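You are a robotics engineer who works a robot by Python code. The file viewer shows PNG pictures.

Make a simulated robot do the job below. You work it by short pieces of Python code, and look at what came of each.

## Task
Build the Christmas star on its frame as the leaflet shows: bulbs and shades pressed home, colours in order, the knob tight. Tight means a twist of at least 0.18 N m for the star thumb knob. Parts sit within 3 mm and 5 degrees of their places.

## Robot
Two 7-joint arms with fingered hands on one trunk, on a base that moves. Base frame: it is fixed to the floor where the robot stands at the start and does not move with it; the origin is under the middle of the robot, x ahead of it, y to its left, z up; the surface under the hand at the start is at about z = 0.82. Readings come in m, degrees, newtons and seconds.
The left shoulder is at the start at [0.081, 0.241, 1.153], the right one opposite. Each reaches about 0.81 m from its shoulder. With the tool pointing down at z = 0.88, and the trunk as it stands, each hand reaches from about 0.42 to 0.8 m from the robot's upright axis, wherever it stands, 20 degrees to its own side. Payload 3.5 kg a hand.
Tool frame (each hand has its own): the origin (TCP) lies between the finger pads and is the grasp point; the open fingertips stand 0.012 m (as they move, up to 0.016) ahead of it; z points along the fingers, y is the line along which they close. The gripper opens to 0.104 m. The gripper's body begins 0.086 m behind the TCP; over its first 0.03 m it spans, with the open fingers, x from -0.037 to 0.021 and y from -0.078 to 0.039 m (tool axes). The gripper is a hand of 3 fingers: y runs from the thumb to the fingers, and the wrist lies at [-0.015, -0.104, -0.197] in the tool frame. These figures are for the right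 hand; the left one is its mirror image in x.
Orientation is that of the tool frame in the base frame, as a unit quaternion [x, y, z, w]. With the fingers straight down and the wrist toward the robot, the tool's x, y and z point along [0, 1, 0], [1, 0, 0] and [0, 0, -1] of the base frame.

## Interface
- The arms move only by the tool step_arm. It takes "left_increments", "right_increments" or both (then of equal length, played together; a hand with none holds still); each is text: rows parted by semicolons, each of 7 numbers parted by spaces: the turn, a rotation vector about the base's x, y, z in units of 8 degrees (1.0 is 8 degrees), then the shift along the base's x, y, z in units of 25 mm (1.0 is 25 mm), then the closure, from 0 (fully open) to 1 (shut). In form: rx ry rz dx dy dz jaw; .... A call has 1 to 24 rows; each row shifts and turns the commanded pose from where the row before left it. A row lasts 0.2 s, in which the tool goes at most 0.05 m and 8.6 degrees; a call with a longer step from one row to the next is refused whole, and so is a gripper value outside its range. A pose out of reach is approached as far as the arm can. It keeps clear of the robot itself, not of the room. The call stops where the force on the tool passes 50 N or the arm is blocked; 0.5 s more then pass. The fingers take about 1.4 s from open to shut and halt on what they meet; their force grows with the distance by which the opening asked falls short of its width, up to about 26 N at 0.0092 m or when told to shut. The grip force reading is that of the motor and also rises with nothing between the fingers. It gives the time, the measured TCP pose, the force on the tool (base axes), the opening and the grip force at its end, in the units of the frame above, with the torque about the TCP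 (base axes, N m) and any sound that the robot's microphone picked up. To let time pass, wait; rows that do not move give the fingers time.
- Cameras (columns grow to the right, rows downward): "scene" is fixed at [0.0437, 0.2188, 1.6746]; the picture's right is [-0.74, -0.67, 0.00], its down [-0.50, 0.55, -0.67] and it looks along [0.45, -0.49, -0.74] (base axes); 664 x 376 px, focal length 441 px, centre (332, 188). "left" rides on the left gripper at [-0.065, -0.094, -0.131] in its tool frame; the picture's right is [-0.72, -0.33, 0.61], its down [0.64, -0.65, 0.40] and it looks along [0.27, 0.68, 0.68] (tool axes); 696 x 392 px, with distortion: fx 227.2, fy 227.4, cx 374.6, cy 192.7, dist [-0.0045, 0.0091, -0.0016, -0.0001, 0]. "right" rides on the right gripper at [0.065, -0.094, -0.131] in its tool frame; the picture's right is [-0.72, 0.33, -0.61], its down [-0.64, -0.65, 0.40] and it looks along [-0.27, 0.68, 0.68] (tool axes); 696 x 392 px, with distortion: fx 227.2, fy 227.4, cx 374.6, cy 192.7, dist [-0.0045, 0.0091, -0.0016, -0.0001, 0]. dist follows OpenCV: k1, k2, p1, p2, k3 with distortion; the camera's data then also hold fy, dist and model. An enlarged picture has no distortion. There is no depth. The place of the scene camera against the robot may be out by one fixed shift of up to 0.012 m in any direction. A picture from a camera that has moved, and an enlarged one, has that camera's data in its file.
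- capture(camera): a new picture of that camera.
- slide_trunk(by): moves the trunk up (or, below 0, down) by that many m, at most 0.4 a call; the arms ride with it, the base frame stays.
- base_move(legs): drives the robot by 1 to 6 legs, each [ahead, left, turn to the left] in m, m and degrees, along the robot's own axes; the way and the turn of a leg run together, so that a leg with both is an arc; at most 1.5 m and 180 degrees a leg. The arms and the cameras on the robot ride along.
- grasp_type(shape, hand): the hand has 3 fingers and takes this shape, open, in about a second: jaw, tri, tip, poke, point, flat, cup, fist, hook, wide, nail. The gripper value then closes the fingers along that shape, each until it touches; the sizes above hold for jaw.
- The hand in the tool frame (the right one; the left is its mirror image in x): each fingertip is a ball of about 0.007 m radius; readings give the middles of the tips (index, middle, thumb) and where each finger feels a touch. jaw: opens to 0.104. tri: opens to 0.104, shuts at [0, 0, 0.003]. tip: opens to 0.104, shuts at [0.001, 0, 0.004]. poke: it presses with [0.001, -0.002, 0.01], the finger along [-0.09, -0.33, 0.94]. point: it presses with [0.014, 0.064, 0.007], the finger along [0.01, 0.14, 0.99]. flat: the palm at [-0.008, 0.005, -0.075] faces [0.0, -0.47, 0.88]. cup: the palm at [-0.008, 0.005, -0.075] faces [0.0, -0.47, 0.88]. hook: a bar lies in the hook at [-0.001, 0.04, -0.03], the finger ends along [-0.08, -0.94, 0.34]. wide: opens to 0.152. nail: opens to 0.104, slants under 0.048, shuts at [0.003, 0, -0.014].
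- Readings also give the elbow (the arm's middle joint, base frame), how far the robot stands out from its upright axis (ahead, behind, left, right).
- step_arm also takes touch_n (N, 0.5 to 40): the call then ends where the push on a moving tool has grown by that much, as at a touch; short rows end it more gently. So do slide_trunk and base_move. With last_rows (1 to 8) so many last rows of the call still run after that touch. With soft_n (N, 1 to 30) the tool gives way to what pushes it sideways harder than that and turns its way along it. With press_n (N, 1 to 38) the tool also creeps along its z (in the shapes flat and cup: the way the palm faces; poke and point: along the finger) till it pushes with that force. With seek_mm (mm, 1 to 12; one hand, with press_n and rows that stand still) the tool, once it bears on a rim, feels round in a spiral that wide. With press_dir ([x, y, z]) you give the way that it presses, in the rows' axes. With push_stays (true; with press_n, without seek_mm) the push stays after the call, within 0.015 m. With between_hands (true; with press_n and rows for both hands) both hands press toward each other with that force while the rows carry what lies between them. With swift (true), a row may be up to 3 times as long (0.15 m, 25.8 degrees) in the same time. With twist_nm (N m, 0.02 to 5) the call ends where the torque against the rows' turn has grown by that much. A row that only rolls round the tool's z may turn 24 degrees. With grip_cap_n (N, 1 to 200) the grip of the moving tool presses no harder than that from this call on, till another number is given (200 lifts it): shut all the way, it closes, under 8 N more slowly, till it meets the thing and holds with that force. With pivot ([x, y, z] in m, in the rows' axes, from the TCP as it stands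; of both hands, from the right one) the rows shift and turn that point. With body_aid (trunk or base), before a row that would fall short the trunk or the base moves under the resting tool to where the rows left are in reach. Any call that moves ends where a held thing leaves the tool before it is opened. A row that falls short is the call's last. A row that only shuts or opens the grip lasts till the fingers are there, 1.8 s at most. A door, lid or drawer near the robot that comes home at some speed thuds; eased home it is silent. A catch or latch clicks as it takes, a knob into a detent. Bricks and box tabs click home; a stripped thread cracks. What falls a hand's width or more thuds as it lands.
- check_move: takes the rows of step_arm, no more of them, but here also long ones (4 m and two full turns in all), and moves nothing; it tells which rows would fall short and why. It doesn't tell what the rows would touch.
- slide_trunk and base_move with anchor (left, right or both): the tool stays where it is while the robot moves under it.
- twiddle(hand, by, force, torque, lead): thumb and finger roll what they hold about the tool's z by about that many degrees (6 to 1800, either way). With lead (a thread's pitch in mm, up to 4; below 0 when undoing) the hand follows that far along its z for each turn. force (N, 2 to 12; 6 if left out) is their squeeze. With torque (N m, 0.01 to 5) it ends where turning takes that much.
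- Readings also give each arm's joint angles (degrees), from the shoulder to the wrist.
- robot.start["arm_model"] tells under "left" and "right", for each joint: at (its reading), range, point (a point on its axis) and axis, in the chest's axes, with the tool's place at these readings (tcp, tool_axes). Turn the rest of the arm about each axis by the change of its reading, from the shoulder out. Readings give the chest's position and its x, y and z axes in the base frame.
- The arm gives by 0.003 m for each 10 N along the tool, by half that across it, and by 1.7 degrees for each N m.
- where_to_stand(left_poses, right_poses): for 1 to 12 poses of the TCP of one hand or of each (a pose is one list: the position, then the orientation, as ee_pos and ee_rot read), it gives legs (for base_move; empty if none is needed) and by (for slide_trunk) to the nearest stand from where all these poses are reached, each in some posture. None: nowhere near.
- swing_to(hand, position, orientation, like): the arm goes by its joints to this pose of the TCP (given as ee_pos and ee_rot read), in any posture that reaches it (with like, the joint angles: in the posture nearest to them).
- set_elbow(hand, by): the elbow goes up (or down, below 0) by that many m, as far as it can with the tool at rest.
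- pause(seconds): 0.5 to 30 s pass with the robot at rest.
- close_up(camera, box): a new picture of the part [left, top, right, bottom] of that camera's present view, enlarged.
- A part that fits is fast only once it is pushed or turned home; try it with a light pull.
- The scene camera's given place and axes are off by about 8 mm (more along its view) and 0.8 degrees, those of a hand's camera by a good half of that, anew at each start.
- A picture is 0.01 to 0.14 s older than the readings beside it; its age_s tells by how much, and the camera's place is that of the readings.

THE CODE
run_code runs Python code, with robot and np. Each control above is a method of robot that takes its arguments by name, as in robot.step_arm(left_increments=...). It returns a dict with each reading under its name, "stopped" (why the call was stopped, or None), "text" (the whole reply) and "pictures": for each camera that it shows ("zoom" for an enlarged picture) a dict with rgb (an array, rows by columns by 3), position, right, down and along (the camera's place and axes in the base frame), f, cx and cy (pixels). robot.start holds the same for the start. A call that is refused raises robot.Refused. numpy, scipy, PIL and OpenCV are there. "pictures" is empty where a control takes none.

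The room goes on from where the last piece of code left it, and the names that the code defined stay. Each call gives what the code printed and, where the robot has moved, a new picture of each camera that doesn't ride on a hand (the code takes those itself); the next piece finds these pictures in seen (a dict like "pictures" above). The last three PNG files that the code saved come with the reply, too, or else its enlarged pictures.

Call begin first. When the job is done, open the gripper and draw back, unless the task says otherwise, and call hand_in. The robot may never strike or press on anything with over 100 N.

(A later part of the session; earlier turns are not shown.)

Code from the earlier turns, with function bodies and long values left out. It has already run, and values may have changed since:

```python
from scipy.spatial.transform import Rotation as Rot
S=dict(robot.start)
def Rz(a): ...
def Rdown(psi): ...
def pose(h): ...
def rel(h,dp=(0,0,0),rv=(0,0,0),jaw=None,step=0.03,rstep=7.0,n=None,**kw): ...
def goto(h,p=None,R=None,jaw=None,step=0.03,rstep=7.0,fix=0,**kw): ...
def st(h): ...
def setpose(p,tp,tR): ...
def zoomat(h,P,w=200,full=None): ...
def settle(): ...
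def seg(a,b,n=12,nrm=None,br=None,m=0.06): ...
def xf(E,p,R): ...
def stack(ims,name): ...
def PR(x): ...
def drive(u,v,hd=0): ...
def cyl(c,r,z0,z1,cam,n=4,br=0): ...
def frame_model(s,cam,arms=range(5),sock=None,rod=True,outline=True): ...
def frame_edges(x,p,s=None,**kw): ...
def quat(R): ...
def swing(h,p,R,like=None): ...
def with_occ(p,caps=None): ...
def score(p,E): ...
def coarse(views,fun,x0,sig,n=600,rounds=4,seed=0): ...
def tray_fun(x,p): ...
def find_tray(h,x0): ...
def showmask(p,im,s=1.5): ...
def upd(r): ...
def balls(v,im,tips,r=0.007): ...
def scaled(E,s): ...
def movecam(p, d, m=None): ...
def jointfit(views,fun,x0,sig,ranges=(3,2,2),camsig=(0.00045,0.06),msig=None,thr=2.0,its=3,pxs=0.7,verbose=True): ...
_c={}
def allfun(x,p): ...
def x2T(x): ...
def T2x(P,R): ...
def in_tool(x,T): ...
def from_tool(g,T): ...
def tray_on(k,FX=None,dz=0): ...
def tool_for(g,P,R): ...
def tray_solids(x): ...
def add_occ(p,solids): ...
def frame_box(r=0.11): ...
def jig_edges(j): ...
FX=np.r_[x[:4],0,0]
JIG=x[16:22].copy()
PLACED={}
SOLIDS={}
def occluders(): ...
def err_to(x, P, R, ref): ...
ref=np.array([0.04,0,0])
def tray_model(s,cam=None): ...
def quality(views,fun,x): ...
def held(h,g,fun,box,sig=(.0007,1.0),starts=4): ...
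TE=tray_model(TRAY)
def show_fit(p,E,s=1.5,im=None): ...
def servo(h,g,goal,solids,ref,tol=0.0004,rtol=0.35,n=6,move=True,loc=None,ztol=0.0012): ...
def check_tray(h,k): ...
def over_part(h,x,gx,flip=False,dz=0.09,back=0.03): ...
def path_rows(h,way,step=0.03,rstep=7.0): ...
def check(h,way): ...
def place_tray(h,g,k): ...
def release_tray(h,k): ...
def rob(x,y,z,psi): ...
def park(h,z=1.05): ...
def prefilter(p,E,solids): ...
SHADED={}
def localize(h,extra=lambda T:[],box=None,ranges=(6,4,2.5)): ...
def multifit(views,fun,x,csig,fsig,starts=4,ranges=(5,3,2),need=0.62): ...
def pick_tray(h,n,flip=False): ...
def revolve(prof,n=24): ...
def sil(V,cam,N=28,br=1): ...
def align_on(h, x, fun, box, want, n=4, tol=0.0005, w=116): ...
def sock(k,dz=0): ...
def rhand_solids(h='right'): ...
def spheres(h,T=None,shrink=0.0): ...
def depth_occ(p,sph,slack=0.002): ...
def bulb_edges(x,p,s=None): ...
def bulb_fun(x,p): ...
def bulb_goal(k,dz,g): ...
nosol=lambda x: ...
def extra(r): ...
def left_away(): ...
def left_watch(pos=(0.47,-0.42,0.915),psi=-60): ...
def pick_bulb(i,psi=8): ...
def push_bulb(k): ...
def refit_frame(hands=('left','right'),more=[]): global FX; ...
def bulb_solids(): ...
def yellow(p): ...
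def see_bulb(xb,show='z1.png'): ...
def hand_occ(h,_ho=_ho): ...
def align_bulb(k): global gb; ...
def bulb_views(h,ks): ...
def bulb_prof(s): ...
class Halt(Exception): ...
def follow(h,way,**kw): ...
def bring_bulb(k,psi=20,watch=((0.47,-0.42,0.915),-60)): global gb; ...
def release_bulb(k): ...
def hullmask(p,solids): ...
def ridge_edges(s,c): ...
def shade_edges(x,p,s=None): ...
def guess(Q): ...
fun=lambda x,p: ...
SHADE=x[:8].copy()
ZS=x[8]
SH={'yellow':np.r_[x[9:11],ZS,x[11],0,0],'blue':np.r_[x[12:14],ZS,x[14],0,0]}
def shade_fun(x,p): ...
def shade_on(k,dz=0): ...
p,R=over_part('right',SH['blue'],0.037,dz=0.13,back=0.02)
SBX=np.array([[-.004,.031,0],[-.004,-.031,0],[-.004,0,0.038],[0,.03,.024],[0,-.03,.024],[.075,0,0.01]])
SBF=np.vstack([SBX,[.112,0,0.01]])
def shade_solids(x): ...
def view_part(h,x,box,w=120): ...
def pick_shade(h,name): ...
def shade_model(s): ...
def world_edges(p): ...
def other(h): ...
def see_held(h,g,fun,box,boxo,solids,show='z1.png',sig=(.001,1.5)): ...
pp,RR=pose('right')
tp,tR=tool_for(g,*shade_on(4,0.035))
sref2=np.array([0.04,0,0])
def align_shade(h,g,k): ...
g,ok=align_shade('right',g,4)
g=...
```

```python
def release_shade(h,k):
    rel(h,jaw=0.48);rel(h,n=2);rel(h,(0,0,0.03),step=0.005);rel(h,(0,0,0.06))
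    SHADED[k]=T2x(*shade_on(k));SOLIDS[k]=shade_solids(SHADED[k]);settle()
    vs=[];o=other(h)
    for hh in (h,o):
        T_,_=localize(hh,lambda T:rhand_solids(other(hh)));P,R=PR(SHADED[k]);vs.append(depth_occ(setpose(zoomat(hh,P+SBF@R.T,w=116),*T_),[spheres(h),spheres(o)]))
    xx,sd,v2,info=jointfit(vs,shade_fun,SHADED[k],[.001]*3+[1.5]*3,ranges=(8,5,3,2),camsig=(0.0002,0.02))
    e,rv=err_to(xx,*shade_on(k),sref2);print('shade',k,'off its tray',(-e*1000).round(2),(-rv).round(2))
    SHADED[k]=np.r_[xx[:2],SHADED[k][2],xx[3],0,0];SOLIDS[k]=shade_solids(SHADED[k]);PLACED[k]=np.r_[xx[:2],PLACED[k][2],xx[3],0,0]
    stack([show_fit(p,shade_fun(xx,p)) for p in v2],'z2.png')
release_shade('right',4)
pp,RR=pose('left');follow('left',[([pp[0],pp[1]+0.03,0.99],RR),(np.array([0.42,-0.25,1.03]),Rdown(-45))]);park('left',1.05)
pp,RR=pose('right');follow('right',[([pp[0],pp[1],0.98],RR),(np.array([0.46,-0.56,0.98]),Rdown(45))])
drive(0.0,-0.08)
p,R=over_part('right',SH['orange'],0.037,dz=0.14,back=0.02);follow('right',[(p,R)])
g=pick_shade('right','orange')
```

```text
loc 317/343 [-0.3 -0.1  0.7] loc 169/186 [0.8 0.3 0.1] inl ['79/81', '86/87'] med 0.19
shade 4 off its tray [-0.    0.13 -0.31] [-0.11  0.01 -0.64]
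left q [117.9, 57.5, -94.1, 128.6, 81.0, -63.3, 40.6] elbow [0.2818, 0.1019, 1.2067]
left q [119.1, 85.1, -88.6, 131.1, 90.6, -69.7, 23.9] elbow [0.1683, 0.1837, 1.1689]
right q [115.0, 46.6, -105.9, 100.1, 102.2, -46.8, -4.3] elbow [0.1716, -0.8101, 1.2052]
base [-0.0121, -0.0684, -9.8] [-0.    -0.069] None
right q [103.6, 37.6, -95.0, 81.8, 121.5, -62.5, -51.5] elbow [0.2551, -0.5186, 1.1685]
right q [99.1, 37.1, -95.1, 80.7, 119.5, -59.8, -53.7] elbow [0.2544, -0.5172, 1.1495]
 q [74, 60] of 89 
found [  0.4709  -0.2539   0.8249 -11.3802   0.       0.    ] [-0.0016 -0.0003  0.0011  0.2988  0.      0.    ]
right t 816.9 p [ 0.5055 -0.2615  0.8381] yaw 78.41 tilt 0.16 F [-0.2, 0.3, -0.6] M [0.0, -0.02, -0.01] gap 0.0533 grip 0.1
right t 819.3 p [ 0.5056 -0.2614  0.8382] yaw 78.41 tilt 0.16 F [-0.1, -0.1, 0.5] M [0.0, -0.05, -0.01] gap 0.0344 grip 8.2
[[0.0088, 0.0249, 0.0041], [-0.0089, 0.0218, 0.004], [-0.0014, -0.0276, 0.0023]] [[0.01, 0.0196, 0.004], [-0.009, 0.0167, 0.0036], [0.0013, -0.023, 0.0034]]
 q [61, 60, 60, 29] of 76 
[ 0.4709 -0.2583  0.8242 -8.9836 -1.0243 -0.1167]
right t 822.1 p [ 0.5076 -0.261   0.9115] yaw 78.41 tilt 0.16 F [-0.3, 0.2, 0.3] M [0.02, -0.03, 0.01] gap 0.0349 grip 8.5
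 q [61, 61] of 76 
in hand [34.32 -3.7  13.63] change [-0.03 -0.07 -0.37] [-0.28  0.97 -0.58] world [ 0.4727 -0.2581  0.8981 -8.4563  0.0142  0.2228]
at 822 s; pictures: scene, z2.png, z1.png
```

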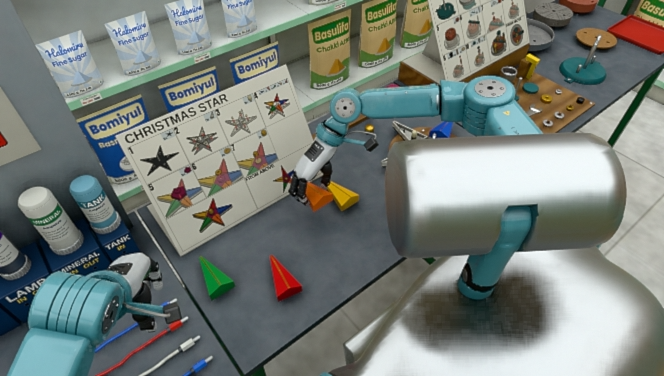

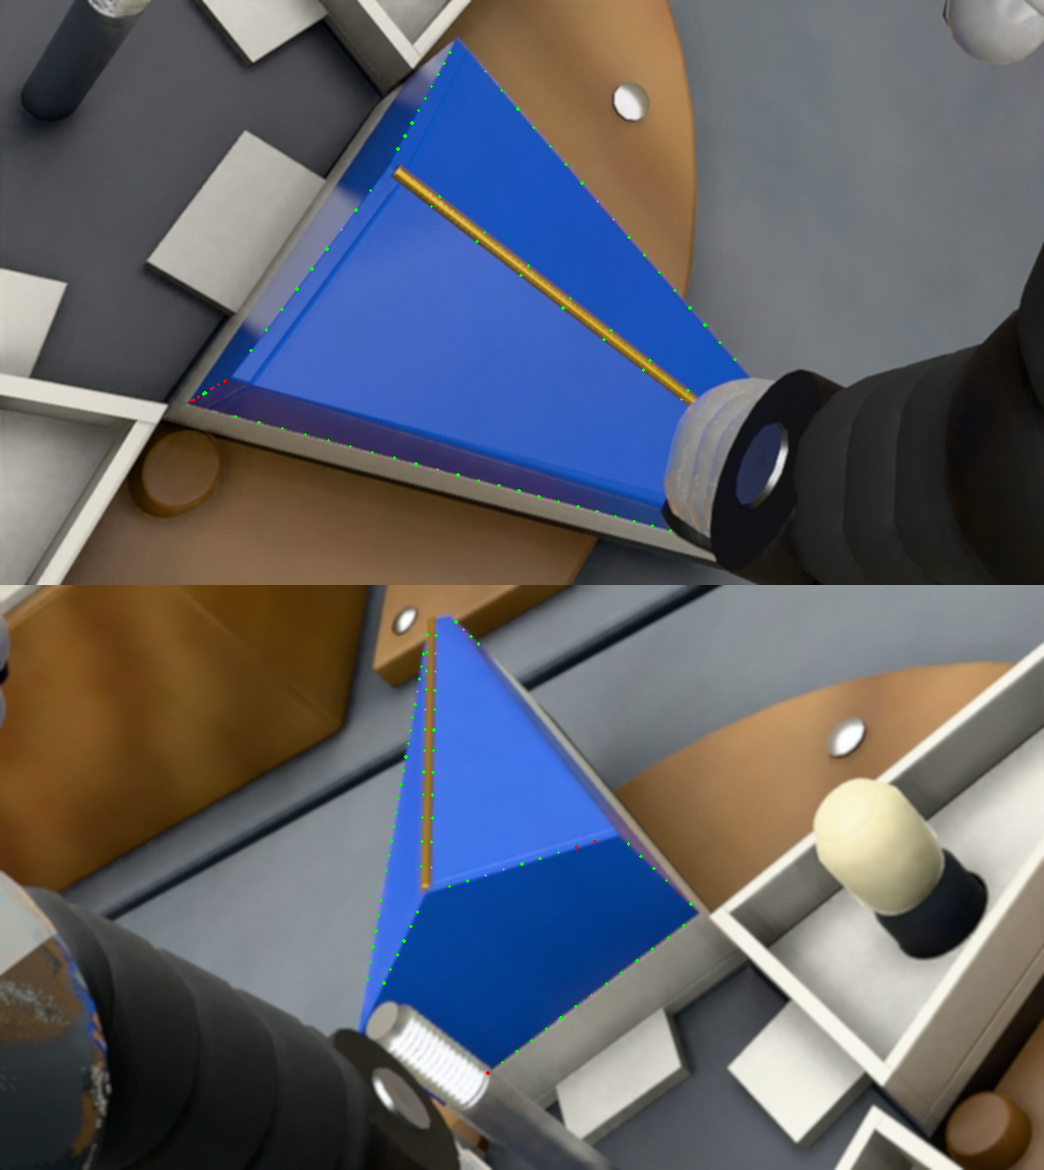

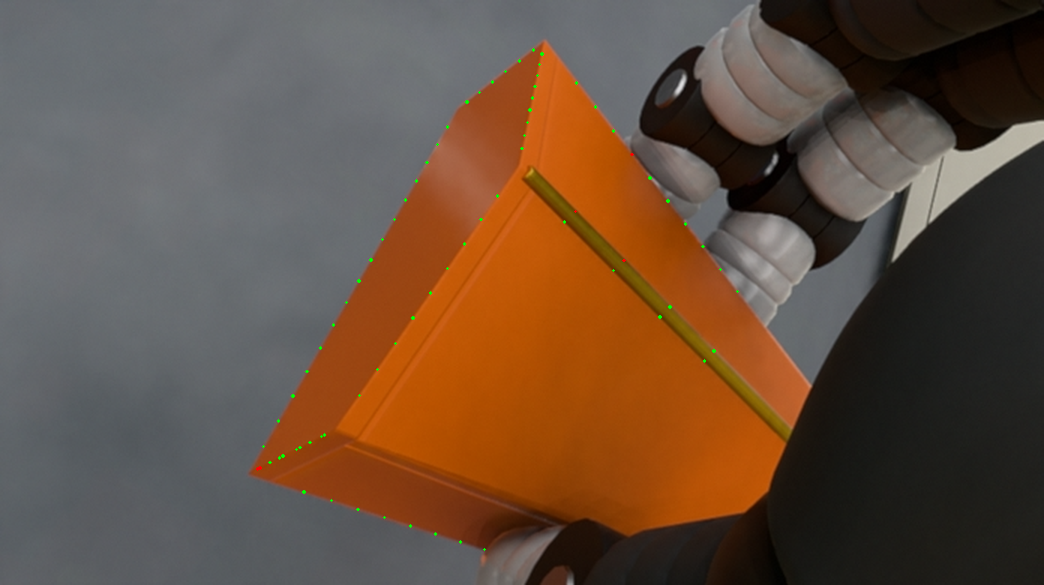

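```python
def align_shade(h,g,k):
    servo(h,g,shade_on(k,0.014),shade_solids,sref2,n=2)
    for it in range(4):
        servo(h,g,shade_on(k,0.006),shade_solids,sref2,tol=0.0006,rtol=0.3,n=6)
        g,xs=see_held(h,g,shade_fun,SBX,SBF,shade_solids);e,rv=err_to(xs,*shade_on(k,0.006),sref2);print('shade err',(e*1000).round(2),rv.round(2))
        if np.linalg.norm(e[:2])<0.0007 and abs(rv[2])<0.6 and np.linalg.norm(rv)<1.1: return g,True
    return g,False
def seat_shade(h,g,k):
    r=rel(h,(0,0,-0.011),step=0.001,touch_n=5);st(h);ex=extra(r);print(ex[1:]);snap=any('snap' in l for l in ex)
    g,xs=see_held(h,g,shade_fun,SBX,SBF,shade_solids);e,rv=err_to(xs,*shade_on(k),sref2);print('shade err',(e*1000).round(2),rv.round(2))
    return g,snap
pp,RR=pose('right');follow('right',[([pp[0]-0.02,pp[1],0.97],RR),(np.array([0.47,-0.32,0.98]),Rdown(20))])
drive(-0.05,-0.30)
tp,tR=tool_for(g,*shade_on(3,0.095));check('right',[(tp+[0.02,0.02,0.01],Rdown(-20)),(tp,tR),(tp-[0,0,0.095],tR)])
follow('right',[(tp+[0.02,0.02,0.01],Rdown(-20)),(tp,tR)])
tp,tR=tool_for(g,*shade_on(3,0.035));follow('right',[(tp,tR)],step=0.012,touch_n=3)
follow('left',[(np.array([0.40,-0.28,1.0]),Rdown(-70))]);left_watch((0.36,-0.40,0.93),-85)
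g,xs=see_held('right',g,shade_fun,SBX,SBF,shade_solids,'z2.png')
g,ok=align_shade('right',g,3);print(ok)
if ok:
    g,snap=seat_shade('right',g,3)
    if snap: release_shade('right',3)
```

```text
right q [120.0, 52.0, -111.0, 116.5, 74.7, -50.1, 42.4] elbow [0.1842, -0.5706, 1.2218]
base [-0.1037, -0.2947, -9.6] [-0.053 -0.308] None
check: every row is in reach
right fingertips at the last pose, as now bent (base frame): [[0.365, -0.686, 0.864], [0.348, -0.691, 0.864], [0.335, -0.642, 0.866]]
right q [117.9, 48.4, -111.9, 116.6, 66.6, -98.3, 123.8] elbow [0.1154, -0.7868, 1.2173]
right q [111.0, 47.1, -115.6, 114.8, 60.1, -93.0, 127.7] elbow [0.122, -0.7836, 1.1929]
left q [108.0, 45.6, -92.2, 110.6, 93.2, -54.6, 5.5] elbow [0.2769, 0.0819, 1.1858]
left q [106.1, 33.3, -92.0, 111.6, 93.4, -52.6, 3.4] elbow [0.3046, 0.0229, 1.1835]
left q [99.0, 24.5, -95.1, 100.1, 88.4, -48.1, 0.3] elbow [0.3177, -0.0202, 1.156]
loc 279/295 [-0.1 -0.1  1.2] loc 160/178 [-0.   0.6 -0.4] held [   0.3785   -0.6529    0.8897 -153.841    -0.8574   -0.7096] [126, 125, 123] [(72, 75), (86, 120)] change [0.3  0.3  0.69] [ 0.63 -0.82  0.1 ]
loc 277/294 [-0.  -0.1  1.2]  err mm [ -0.92   0.78 -21.81] deg [-0.26 -1.08 -0.07]
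loc 250/273 [-0.1  0.6  0.3]  err mm [ 0.97 -0.54 -1.06] deg [-0.23 -0.38 -0.1 ]
loc 253/273 [-0.3  0.7  0.1]  err mm [ 0.92 -0.46 -9.12] deg [-0.19 -0.34 -0.09]
loc 236/255 [-0.3 -0.2  0.9]  err mm [-0.67 -0.18  0.67] deg [ 0.16  0.03 -0.11]
loc 234/254 [-0.4 -0.2  0.9]  err mm [-0.63 -0.1   0.63] deg [ 0.16  0.03 -0.1 ]
loc 236/256 [0.3 0.3 0.6]  err mm [0.22 0.61 0.6 ] deg [ 0.15  0.   -0.09]
loc 236/255 [ 0.5  0.1 -0.2]  err mm [-0.58 -0.13 -0.34] deg [ 0.16 -0.03 -0.07]
loc 236/255 [ 0.5  0.1 -0.2] loc 114/140 [ 0.1  0.4 -0.5] held [   0.378    -0.6516    0.8614 -153.3656    0.8334    0.3677] [134, 133, 130] [(66, 75), (99, 119)] change [ 0.01 -0.47 -0.62] [-0.18  0.95 -0.47]
shade err [-0.51 -0.29 -0.31] [-0.04  0.91 -0.56]
True
STOP stopped in row 11 (right hand): the force on the tool changed by as much as was asked; the commanded pose now lies on the row's line, as far along as the tool got
right t 852.2 p [ 0.3472 -0.6701  0.8666] yaw -66.82 tilt 1.06 F [-0.1, 0.1, 0.9] M [0.04, 0.02, 0.03] gap 0.0346 grip 8.1
['heard: snap', "stopped in row 11 (right hand): the force on the tool changed by as much as was asked; the commanded pose now lies on the row's line, as far along as the tool got"]
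loc 236/255 [-0.1  0.1  0.7] loc 114/126 [ 0.   0.5 -0.4] held [   0.3777   -0.6527    0.854  -153.9752   -0.2259   -0.2148] [135, 135, 132] [(65, 75), (112, 119)] change [-0.    0.49  0.46] [ 0.53 -1.16  0.62]
shade err [-0.05  0.44  0.3 ] [-0.09 -0.3   0.05]
loc 318/337 [-0.9  0.3  0.6] loc 156/170 [-0.2  0.6 -0.3] inl ['93/95', '126/134'] med 0.23
shade 3 off its tray [ 0.14 -0.25  0.  ] [-0.7  -0.35 -0.04]
at 857 s; pictures: scene, z1.png, z2.png
```

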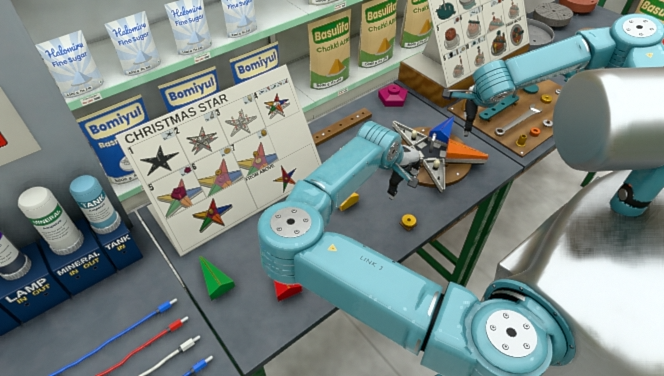

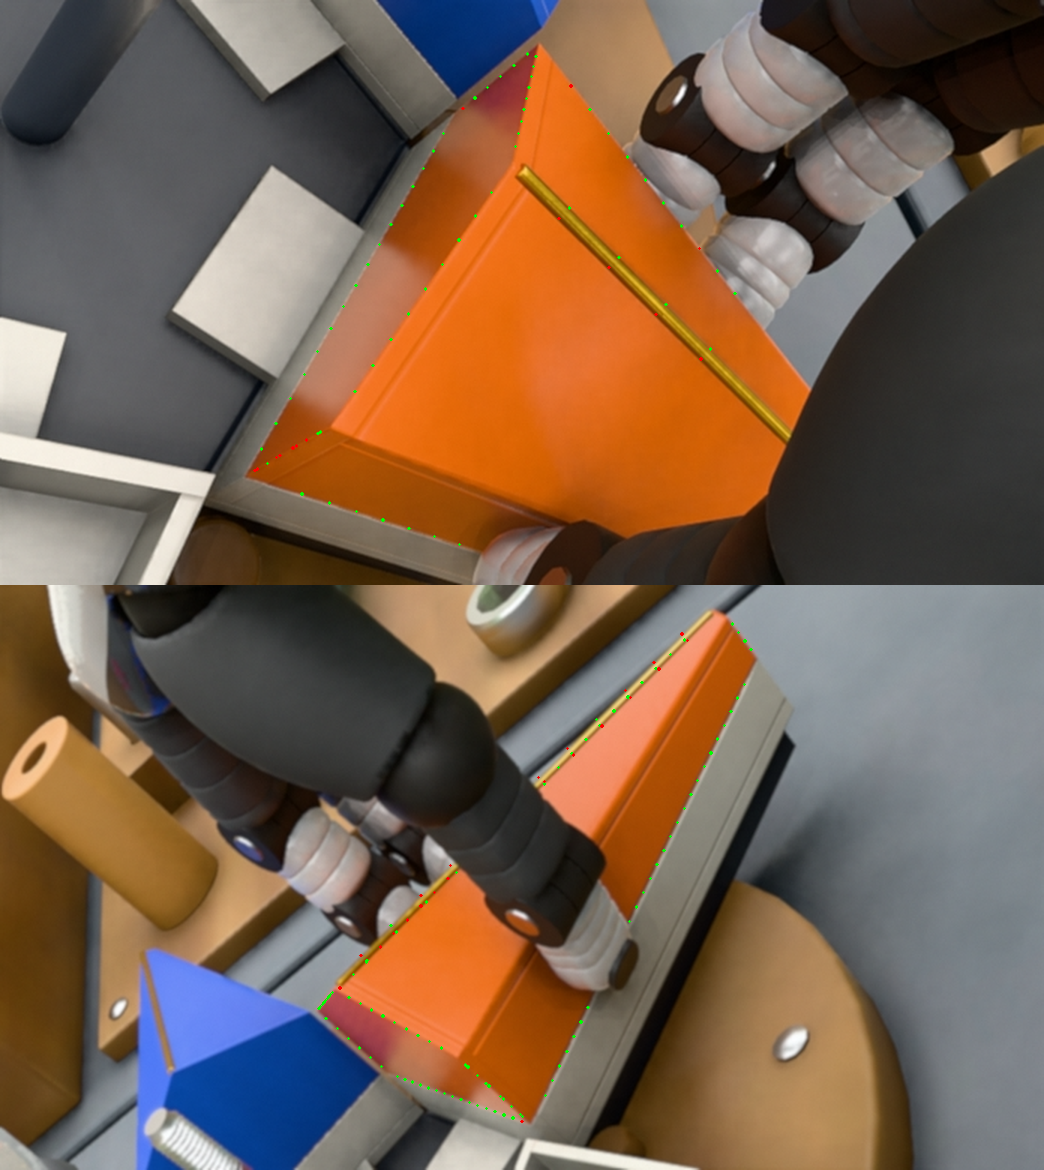

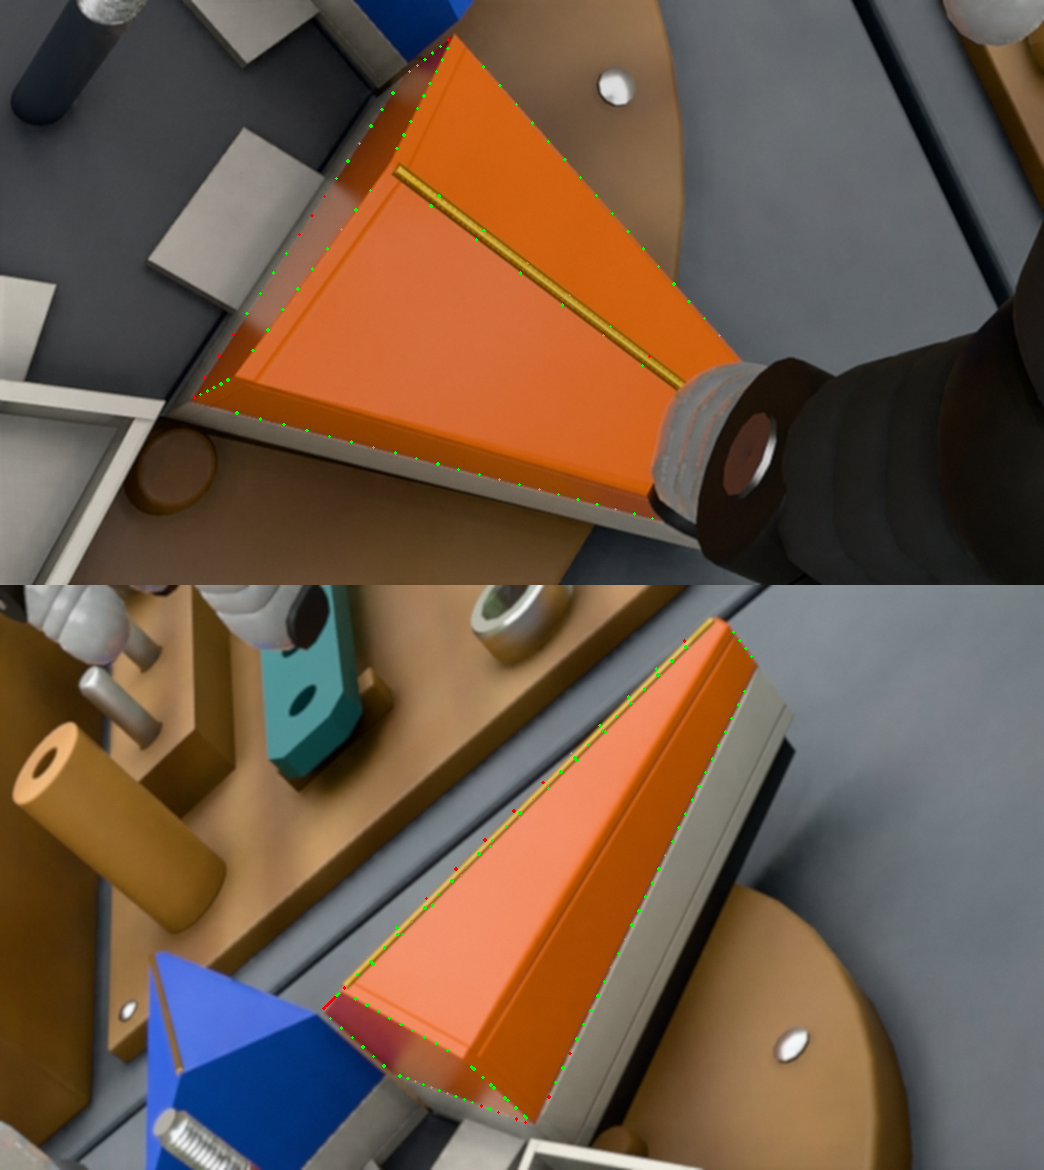

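```python
def refit_trays(hands):
    global FX
    views=[]
    for h in hands:
        v=with_occ(zoomat(h,frame_box(0.12)));views.append(add_occ(v,rhand_solids(other(h))+bulb_solids()))
    ks=list(PLACED);rim=TE[TE[:,2]>0.01][::2]
    for v in views:
        v['_jig']=prefilter(v,jig_edges(JIG),occluders());v['_E']={}
        for k in ks:
            X=SHADED[k] if k in SHADED else PLACED[k];P,R=PR(X)
            near=[s for kk,ss in SOLIDS.items() if kk!=k and (k not in SHADED or np.linalg.norm(ss[0].mean(0)-v['position'])<np.linalg.norm(SOLIDS[k][0].mean(0)-v['position'])) for s in ss]
            E=prefilter(v,shade_edges(X,v) if k in SHADED else xf(rim,P,R),near);v['_E'][k]=xf(xf(E,-P,np.eye(3)),np.zeros(3),R.T)
    def fun(x,p):
        E=[p['_jig'],frame_edges(np.r_[x[:2],FX[2],FX[3],0,0],p,arms=[],sock=[])[16:]]
        for i,k in enumerate(ks): E.append(xf(p['_E'][k],np.r_[x[2+3*i:4+3*i],(SHADED[k] if k in SHADED else PLACED[k])[2]],Rz(x[4+3*i])))
        return np.vstack(E)
    x0=np.r_[FX[:2],np.concatenate([PLACED[k][[0,1,3]] for k in ks])]
    x,sd,vs,info=jointfit(views,fun,x0,[.0005,.0005]+[.0008,.0008,.8]*len(ks),ranges=(5,3,2,2))
    print('rod moved',((x[:2]-x0[:2])*1000).round(2));FX=np.r_[x[:2],FX[2:]]
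    for i,k in enumerate(ks):
        PLACED[k]=np.r_[x[2+3*i:4+3*i],PLACED[k][2],x[4+3*i],0,0];e,rv=err_to(PLACED[k],*tray_on(k),ref);print(' arm',k,((x[2+3*i:5+3*i]-x0[2+3*i:5+3*i])*[1000,1000,1]).round(2),'off',(-e*1000).round(2),round(-rv[2],2))
        if k in SHADED: SHADED[k]=np.r_[PLACED[k][:2],SHADED[k][2],PLACED[k][3],0,0];SOLIDS[k]=shade_solids(SHADED[k])
    return [show_fit(p,fun(x,p)) for p in vs]
pp,RR=pose('right');follow('right',[([pp[0],pp[1],0.98],RR),(np.array([0.40,-0.73,0.98]),Rdown(-15)),(np.array([0.44,-0.73,0.98]),Rdown(35))]);settle()
stack(refit_trays(['left','right']),'z2.png')
pp,RR=pose('left');follow('left',[([pp[0],pp[1]+0.03,0.99],RR),rob(0.47,0.2,1.0,-70)])
follow('right',[rob(0.42,-0.30,1.08,25)])
drive(0.0,-0.13)
p,R=over_part('left',SH['green'],0.037,dz=0.14,back=0.02);follow('left',[(p,R)])
g=pick_shade('left','green')
```

```text
right q [108.2, 56.9, -99.3, 74.8, 114.3, -56.9, -33.2] elbow [0.0824, -0.8105, 1.181]
inl ['239/275', '402/430'] med 0.22
rod moved [0.1  0.13]
 arm 4 [ 0.01  0.48 -0.06] off [-0.55  0.28  0.2 ] 0.79
 arm 3 [-0.15  0.57  0.06] off [-0.65  0.79  0.2 ] -0.19
 arm 0 [ 0.09  0.06 -0.01] off [-0.66 -0.4   0.2 ] 0.06
 arm 1 [ 0.07  0.04 -0.01] off [ 0.73 -0.17  0.2 ] -0.03
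 arm 2 [ 0.09  0.06 -0.  ] off [0.02 0.56 0.2 ] 1.25
left q [101.7, 62.9, -84.8, 111.6, 107.8, -61.6, -24.2] elbow [0.2176, 0.1516, 1.1664]
right q [126.6, 83.7, -91.4, 129.2, 94.7, -73.5, 23.3] elbow [-0.0556, -0.851, 1.1847]
base [-0.0191, -0.1347, -9.7] [ 0.004 -0.136] None
left q [94.5, 51.3, -81.5, 77.5, 120.2, -79.0, -68.5] elbow [0.3417, 0.2713, 1.1419]
left q [91.9, 51.3, -84.3, 77.4, 119.9, -74.6, -71.4] elbow [0.3423, 0.2713, 1.1294]
 q [61, 61] of 80 
found [  0.511    0.0197   0.8232 -11.5943   0.       0.    ] [ 0.0004  0.0002 -0.0006  0.0956  0.      0.    ]
left t 879.8 p [0.5487 0.0125 0.8374] yaw -101.59 tilt 0.00 F [-0.7, -0.7, -0.3] M [0.01, -0.04, 0.01] gap 0.0516 grip 0.1
left t 882.1 p [0.5487 0.0125 0.8375] yaw -101.48 tilt 0.16 F [-1.1, 0.3, 0.2] M [0.04, -0.01, -0.03] gap 0.0353 grip 8.1
[[-0.0078, 0.0259, 0.0044], [0.0088, 0.0231, 0.0039], [0.0002, -0.0263, 0.003]] [[-0.0091, 0.021, 0.0044], [0.0085, 0.018, 0.0036], [-0.0007, -0.0199, 0.0033]]
 q [67, 67, 67, 30] of 76 
[  0.5112   0.0216   0.8244 -12.3951  -0.317    0.82  ]
left t 884.9 p [0.5464 0.0147 0.914 ] yaw -101.48 tilt 0.16 F [-0.1, -0.3, -1.1] M [-0.03, 0.02, -0.03] gap 0.0353 grip 8.3
 q [53, 53] of 61 
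in hand [-37.73  -1.12  14.79] change [0.49 0.56 1.78] [-0.12  1.84  0.03] world [  0.5096   0.0231   0.899  -12.4706  -2.1443   0.7385]
at 885 s; pictures: scene, z2.png, z1.png
```

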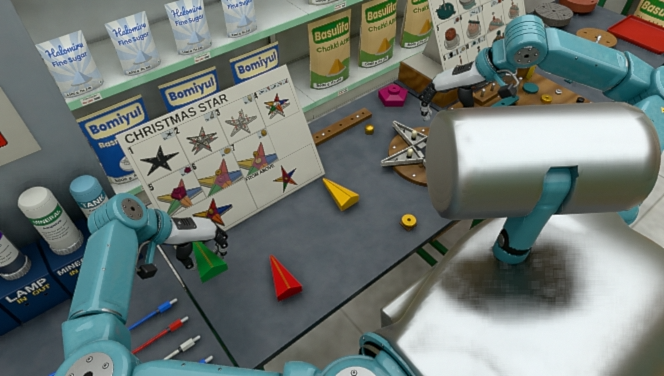

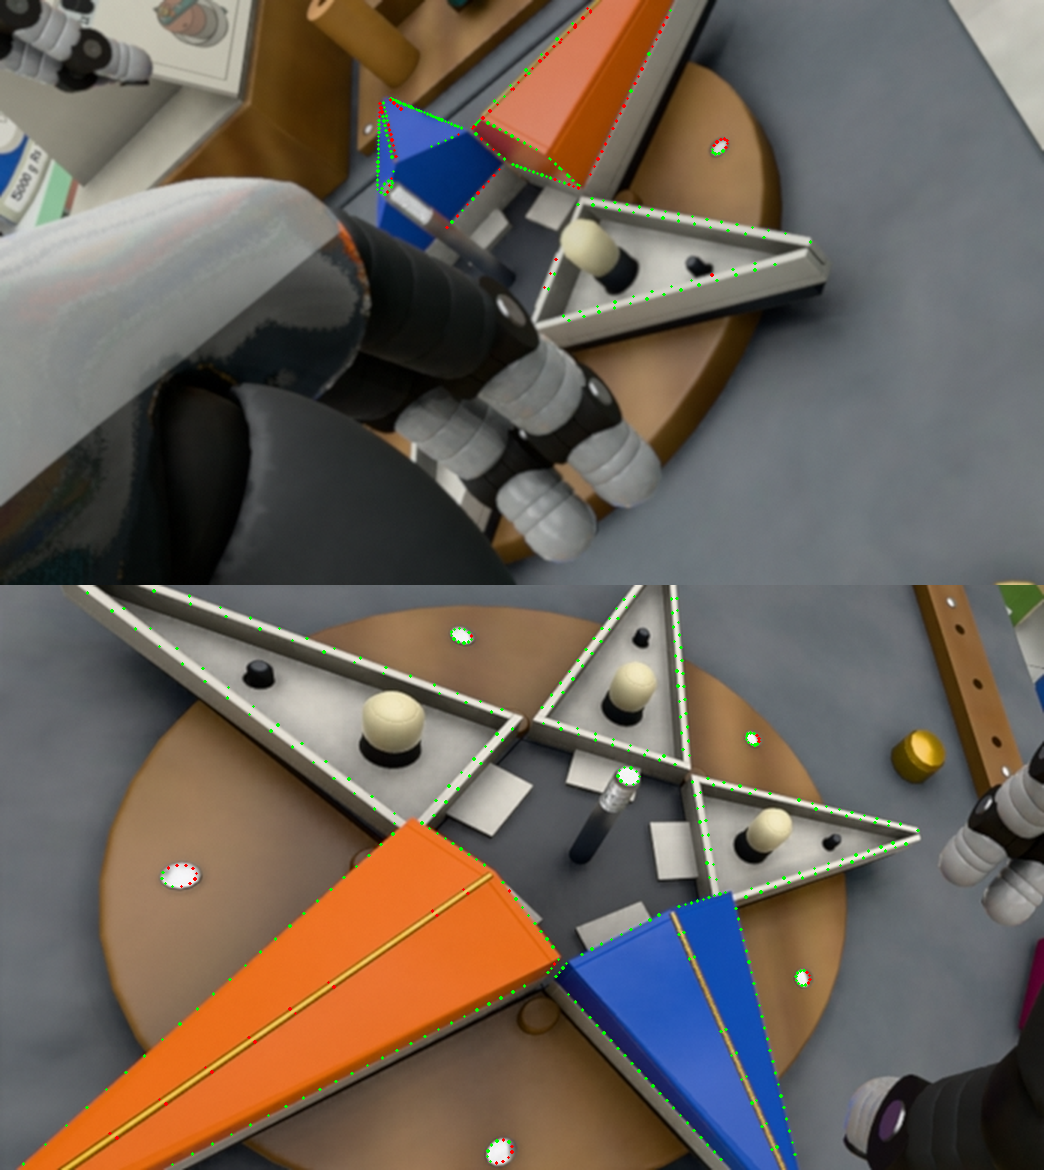

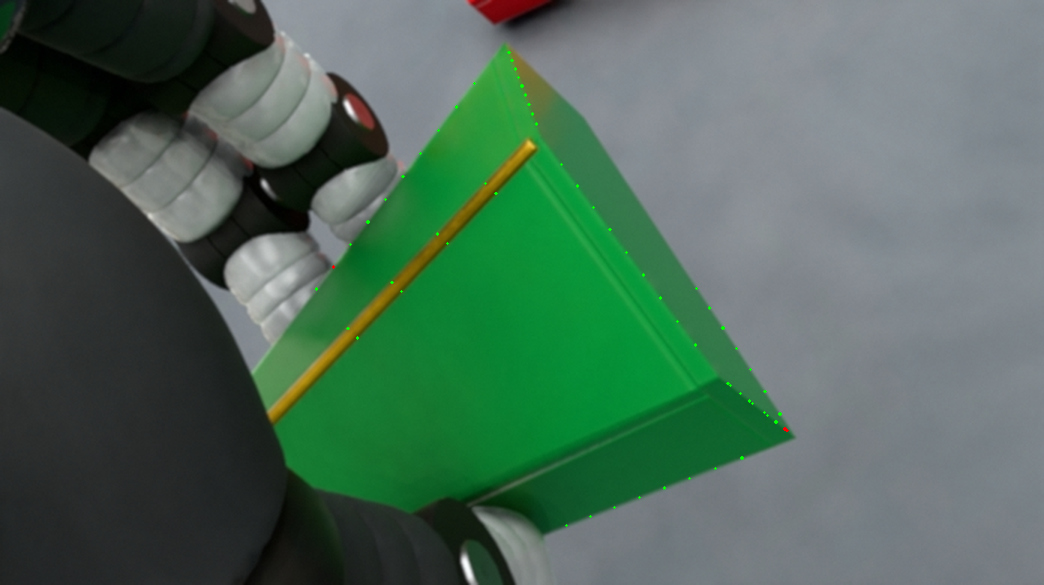

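```python
E=shade_model(SHADE);m=(E[:,6]==-1);E[m,6:9]*=3;_c[SHADE.tobytes()]=E
USE_OTHER=[False]
def see_held(h,g,fun,box,boxo,solids,show='z1.png',sig=(.001,1.5)):
    settle();o=other(h)
    Th,_=localize(h,lambda T:solids(from_tool(g,T)));x=from_tool(g,Th);L=[(h,Th,box)];sp=[spheres(h,Th)]
    if USE_OTHER[0]:
        To,_=localize(o,lambda T:rhand_solids(h)+solids(x));sp.append(spheres(o,To));L.append((o,To,boxo))
    vs=[]
    for hh,T_,bx in L:
        P,R=PR(x);vs.append(depth_occ(setpose(zoomat(hh,P+bx@R.T,w=116),*T_),sp))
    best=[]
    for s in range(3):
        x0=x if s==0 else coarse(vs,fun,x,[.0007]*3+[0.8]*3,n=150,seed=s)
        xx,sd,v2,info=jointfit(vs,fun,x0,[sig[0]]*3+[sig[1]]*3,ranges=(8,5,3,2),camsig=(0.00015,0.02) if USE_OTHER[0] else (1e-6,1e-4),verbose=False);best.append((quality(v2,fun,xx),xx,v2,info['inl']))
    best.sort(key=lambda a:-a[0]);q,xx,v2,inl=best[0];g2=in_tool(xx,Th)
    print('held',xx.round(4),[round(b[0]) for b in best],[(int(a),int(b)) for a,b in inl],'change',((g2[0]-g[0])*1000).round(2),np.degrees(Rot.from_matrix(g2[1]@g[1].T).as_rotvec()).round(2))
    stack([show_fit(p,fun(xx,p)) for p in v2],show);return g2,xx
def release_shade(h,k):
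    rel(h,jaw=0.48);rel(h,n=2);rel(h,(0,0,0.03),step=0.005);rel(h,(0,0,0.06))
    SHADED[k]=T2x(*shade_on(k));SOLIDS[k]=shade_solids(SHADED[k]);settle()
    vs=[];o=other(h)
    for hh in ((h,o) if USE_OTHER[0] else (h,)):
        T_,_=localize(hh,lambda T:rhand_solids(other(hh)));P,R=PR(SHADED[k]);vs.append(depth_occ(setpose(zoomat(hh,P+SBF@R.T,w=116),*T_),[spheres(h),spheres(o)]))
    xx,sd,v2,info=jointfit(vs,shade_fun,SHADED[k],[.001]*3+[1.5]*3,ranges=(8,5,3,2),camsig=(0.0002,0.02))
    e,rv=err_to(xx,*shade_on(k),sref2);print('shade',k,'off its tray',(-e*1000).round(2),(-rv).round(2))
    SHADED[k]=np.r_[xx[:2],SHADED[k][2],xx[3],0,0];SOLIDS[k]=shade_solids(SHADED[k]);PLACED[k]=np.r_[xx[:2],PLACED[k][2],xx[3],0,0]
    stack([show_fit(p,shade_fun(xx,p)) for p in v2],'z2.png')
pp,RR=pose('left');follow('left',[([pp[0]-0.02,pp[1],0.99],RR),rob(0.46,0.22,0.99,-20)])
drive(-0.04,-0.70)
tp,tR=tool_for(g,*shade_on(2,0.10));check('left',[(tp,tR),(tp-[0,0,0.1],tR)]);follow('left',[(tp,tR)])
tp,tR=tool_for(g,*shade_on(2,0.04));follow('left',[(tp,tR)],step=0.012,touch_n=3)
g,xs=see_held('left',g,shade_fun,SBX,SBF,shade_solids,'z2.png')
g,ok=align_shade('left',g,2);print(ok)
if ok:
    g,snap=seat_shade('left',g,2)
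    if snap: release_shade('left',2)
```

```text
left q [103.6, 67.3, -88.5, 132.3, 66.9, -67.2, 50.2] elbow [0.2851, 0.328, 1.1714]
base [-0.1554, -0.6672, -10.0] [-0.041 -0.684] None
check: every row is in reach
left fingertips at the last pose, as now bent (base frame): [[0.384, -0.565, 0.865], [0.369, -0.555, 0.864], [0.342, -0.596, 0.865]]
left q [111.3, 30.7, -100.9, 114.2, 70.1, -108.5, 136.3] elbow [0.2476, -0.3659, 1.2061]
left q [107.3, 29.4, -108.8, 113.4, 64.9, -101.4, 140.8] elbow [0.2555, -0.3688, 1.1778]
loc 244/267 [-0.2  0.3  1. ] held [ 3.870000e-01 -6.045000e-01  8.942000e-01  1.346181e+02  2.383200e+00
 -2.850000e-02] [59, 59, 59] [(74, 77)] change [-1.21 -0.94 -0.9 ] [-0.22 -2.51  0.74]
loc 241/263 [-0.2  0.3  1. ]  err mm [ -0.5    0.37 -24.05] deg [1.66 1.71 0.9 ]
loc 207/228 [-0.2  0.2 -0.1]  err mm [-0.23  0.14 -0.74] deg [ 0.13  0.29 -0.1 ]
loc 205/229 [-0.2  0.3 -0.2]  err mm [-0.18  0.08 -8.81] deg [ 0.14  0.3  -0.11]
loc 195/216 [0.3 0.2 0.8]  err mm [-0.63 -0.7  -0.19] deg [-0.22 -0.04 -0.07]
loc 195/213 [ 0.3  0.1 -0.3]  err mm [-0.51  0.79  0.75] deg [-0.22 -0.09 -0.1 ]
loc 197/218 [0.7 0.4 0.4]  err mm [ 0.11 -0.1  -0.16] deg [-0.25 -0.06 -0.11]
loc 197/216 [0.7 0.4 0.5] held [  0.387   -0.6031   0.86   135.7862  -0.3585   0.1484] [56, 56, 56] [(71, 76)] change [0.29 0.43 0.46] [ 0.27  0.14 -0.15]
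shade err [ 0.15 -0.45  0.24] [-0.14 -0.36 -0.26]
True
STOP stopped in row 11 (left hand): the force on the tool changed by as much as was asked; the commanded pose now lies on the row's line, as far along as the tool got
left t 908.7 p [ 0.3601 -0.5751  0.8681] yaw 47.29 tilt 0.77 F [-0.3, -1.0, 0.3] M [-0.01, -0.03, -0.02] gap 0.0332 grip 8.0
['heard: snap', "stopped in row 11 (left hand): the force on the tool changed by as much as was asked; the commanded pose now lies on the row's line, as far along as the tool got"]
loc 190/209 [-0.  -0.1  0. ] held [ 3.872000e-01 -6.030000e-01  8.537000e-01  1.355168e+02 -2.052000e-01
  8.200000e-03] [54, 54, 54] [(66, 76)] change [-0.25 -0.55 -0.78] [-0.07 -0.1   0.25]
shade err [-0.11 -0.69  0.65] [-0.14 -0.15  0.01]
loc 278/298 [0.4 0.1 0.4] inl ['94/109'] med 0.16
shade 2 off its tray [ 0.13  0.3  -0.83] [ 0.06 -0.12 -0.02]
at 914 s; pictures: scene, z1.png, z2.png
```

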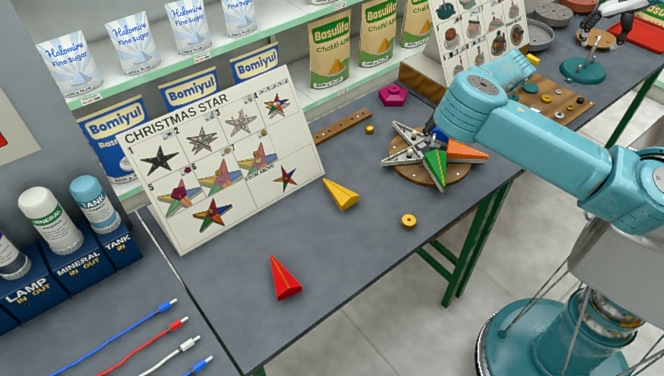

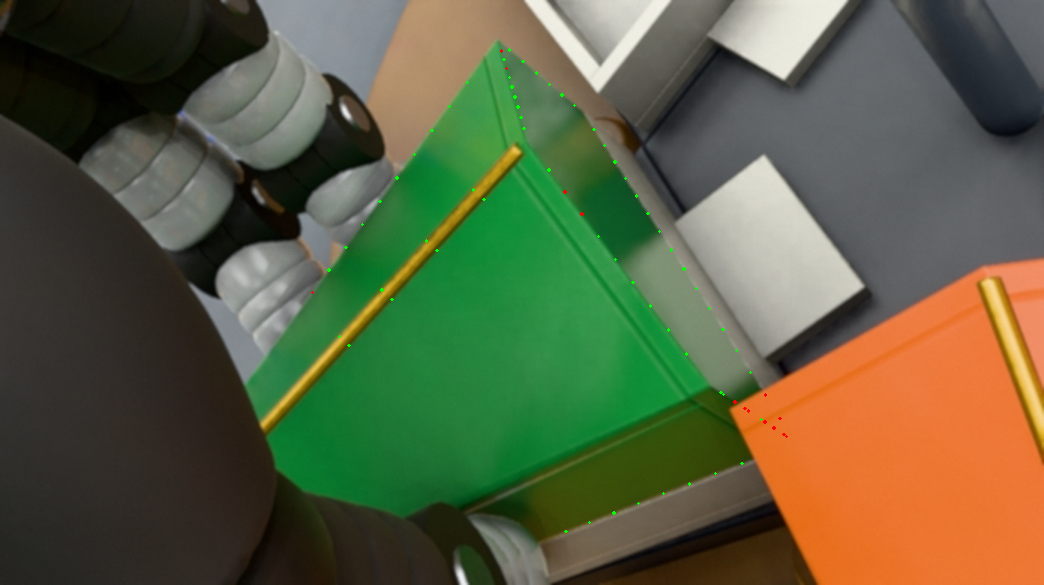

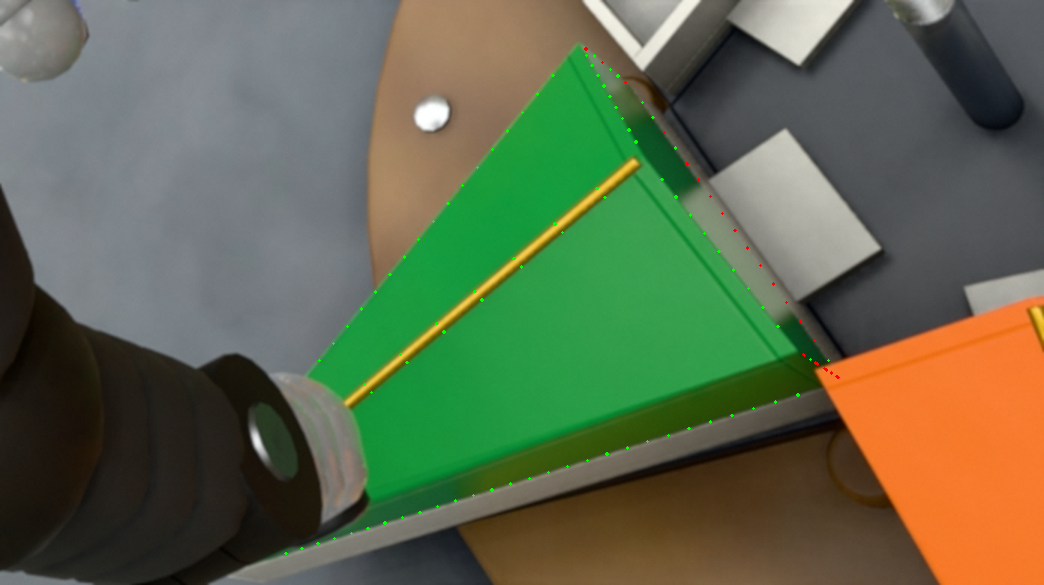

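```python
pp,RR=pose('left');follow('left',[([pp[0],pp[1],0.985],RR),(np.array([0.42,-0.52,0.99]),Rdown(-10))])
drive(0.0,-0.53)
follow('left',[(np.array([0.46,-0.50,0.98]),Rdown(-40))]);settle();stack(refit_trays(['left']),'z3.png')
p,R=over_part('left',SH['yellow'],0.037,dz=0.14,back=0.02);follow('left',[(p,R)])
g=pick_shade('left','yellow')
pp,RR=pose('left');follow('left',[([pp[0]-0.02,pp[1],0.975],RR)])
tp,tR=tool_for(g,*shade_on(1,0.10));follow('left',[(tp,tR)])
tp,tR=tool_for(g,*shade_on(1,0.04));follow('left',[(tp,tR)],step=0.012,touch_n=3)
g,xs=see_held('left',g,shade_fun,SBX,SBF,shade_solids,'z2.png')
g,ok=align_shade('left',g,1);print(ok)
if ok:
    g,snap=seat_shade('left',g,1)
    if snap: release_shade('left',1)
```

```text
left q [126.1, 54.8, -115.7, 115.2, 67.5, -62.4, 67.3] elbow [0.1768, -0.2458, 1.2292]
base [-0.0937, -0.5218, -9.6] [-0.004 -0.53 ] None
left q [121.5, 40.2, -111.9, 109.4, 76.3, -49.4, 46.9] elbow [0.2881, -0.1652, 1.2301]
inl ['387/470'] med 0.23
rod moved [-0.1  -0.47]
 arm 4 [-0.27 -0.85  0.08] off [-0.67 -0.1   0.2 ] 0.87
 arm 3 [-0.01 -0.77 -0.03] off [-0.56  0.51  0.2 ] -0.21
 arm 0 [ 0.05 -0.22 -0.04] off [-0.5  -0.18  0.2 ] 0.02
 arm 1 [-0.01  0.   -0.02] off [0.84 0.3  0.2 ] -0.04
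 arm 2 [ 0.6   0.41 -0.01] off [0.85 1.74 0.2 ] 1.22
left q [103.1, 48.4, -95.0, 66.3, 129.3, -78.7, -76.9] elbow [0.2794, -0.1331, 1.1654]
left q [98.6, 48.6, -94.6, 66.9, 127.6, -75.0, -78.8] elbow [0.2807, -0.1331, 1.1493]
 q [87, 87] of 108 
found [ 0.4642 -0.3472  0.8249 -9.6773  0.      0.    ] [-1.000e-04  1.300e-03  1.200e-03  1.063e-01  0.000e+00  0.000e+00]
left t 928.8 p [ 0.4982 -0.3535  0.836 ] yaw -99.87 tilt 0.26 F [0.1, -0.7, 0.2] M [0.02, 0.04, 0.0] gap 0.0521 grip 0.1
left t 930.9 p [ 0.4981 -0.3536  0.8363] yaw -99.98 tilt 0.26 F [-0.1, 1.0, 0.0] M [0.02, 0.03, -0.04] gap 0.0345 grip 7.9
[[-0.0094, 0.0262, 0.0041], [0.0092, 0.0228, 0.0038], [0.0015, -0.0272, 0.0028]] [[-0.0092, 0.0216, 0.0042], [0.0081, 0.0174, 0.0037], [-0.0004, -0.0221, 0.0034]]
 q [58, 58, 57, 55] of 74 
[  0.4637  -0.3446   0.8247 -12.2172  -0.0341   0.1261]
left t 933.9 p [ 0.499  -0.3525  0.9124] yaw -99.98 tilt 0.26 F [-0.2, 0.3, 0.3] M [-0.01, 0.03, 0.0] gap 0.0345 grip 8.1
 q [62, 62] of 75 
in hand [-35.46  -1.93  12.44] change [-0.14  0.86  0.8 ] [ 0.05  0.62 -0.72] world [  0.464   -0.3447   0.9002 -11.4796  -0.6836   0.2112]
left q [105.6, 52.4, -95.1, 78.4, 127.5, -75.1, -69.1] elbow [0.2672, -0.1149, 1.1698]
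left q [119.6, 25.2, -113.1, 105.0, 67.0, -55.5, 74.7] elbow [0.3087, -0.2448, 1.2391]
left q [114.6, 23.9, -116.7, 105.5, 57.9, -53.0, 81.2] elbow [0.321, -0.2489, 1.2125]
loc 219/245 [-0.4 -0.6  1.4] held [ 0.4324 -0.598   0.8977 60.8939  1.6376 -0.4456] [56, 56, 56] [(71, 73)] change [-0.09 -1.07 -1.09] [-0.26 -1.36  1.21]
loc 221/245 [-0.4 -0.5  1.4]  err mm [  1.78   0.37 -28.14] deg [ 1.65 -0.39  1.34]
loc 186/220 [ 0.4 -0.1 -0. ]  err mm [-0.6  -0.49  0.88] deg [-0.21  0.09 -0.24]
loc 186/221 [ 0.4 -0.   0.1]  err mm [-0.6  -0.49 -7.26] deg [-0.21  0.09 -0.23]
loc 167/200 [ 0.4 -0.4  0.9]  err mm [ 0.82 -0.55  0.71] deg [ 0.21 -0.38  0.3 ]
loc 173/202 [ 0.4 -0.   0.5]  err mm [ 0.06  0.05 -0.29] deg [-0.12  0.03 -0.25]
loc 176/203 [ 0.4 -0.   0.5] held [ 0.4351 -0.5985  0.861  63.3144 -0.1142  0.198 ] [56, 55, 54] [(70, 74)] change [-0.41  0.11 -0.35] [ 0.19  0.01 -0.83]
shade err [ 0.66  0.13 -0.62] [-0.19 -0.12 -1.07]
loc 174/202 [ 0.4 -0.   0.5]  err mm [ 0.64  0.09 -0.63] deg [-0.19 -0.12 -1.08]
loc 169/201 [0.5 0.1 0.3]  err mm [ 0.34  0.21 -0.62] deg [ 0.14  0.18 -0.07]
loc 168/201 [0.5 0.1 0.3] held [ 4.34800e-01 -5.98300e-01  8.61100e-01  6.23264e+01  4.70000e-02
 -2.72900e-01] [54, 54, 54] [(69, 74)] change [-0.01 -0.01  0.01] [-0.04 -0.02 -0.02]
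shade err [ 0.37  0.29 -0.63] [ 0.17  0.22 -0.08]
True
STOP stopped in row 10 (left hand): the force on the tool changed by as much as was asked; the commanded pose now lies on the row's line, as far along as the tool got
left t 951.3 p [ 0.4527 -0.5682  0.8661] yaw -25.89 tilt 0.62 F [0.0, 1.0, 0.8] M [0.0, 0.03, -0.02] gap 0.0348 grip 7.9
['heard: snap', "stopped in row 10 (left hand): the force on the tool changed by as much as was asked; the commanded pose now lies on the row's line, as far along as the tool got"]
loc 161/193 [0.4 0.6 0.7] held [ 4.35000e-01 -5.98600e-01  8.54700e-01  6.20681e+01 -1.27000e-02
 -2.42200e-01] [50, 49, 49] [(59, 74)] change [-0.08  0.25  0.34] [0.01 0.12 0.29]
shade err [-0.05  0.66 -0.27] [0.1  0.22 0.17]
loc 245/279 [-0.9 -0.   0.9] inl ['90/106'] med 0.19
shade 1 off its tray [-0.15 -0.53  0.61] [-0.51 -0.79  0.03]
at 957 s; pictures: scene, z3.png, z1.png, z2.png
```

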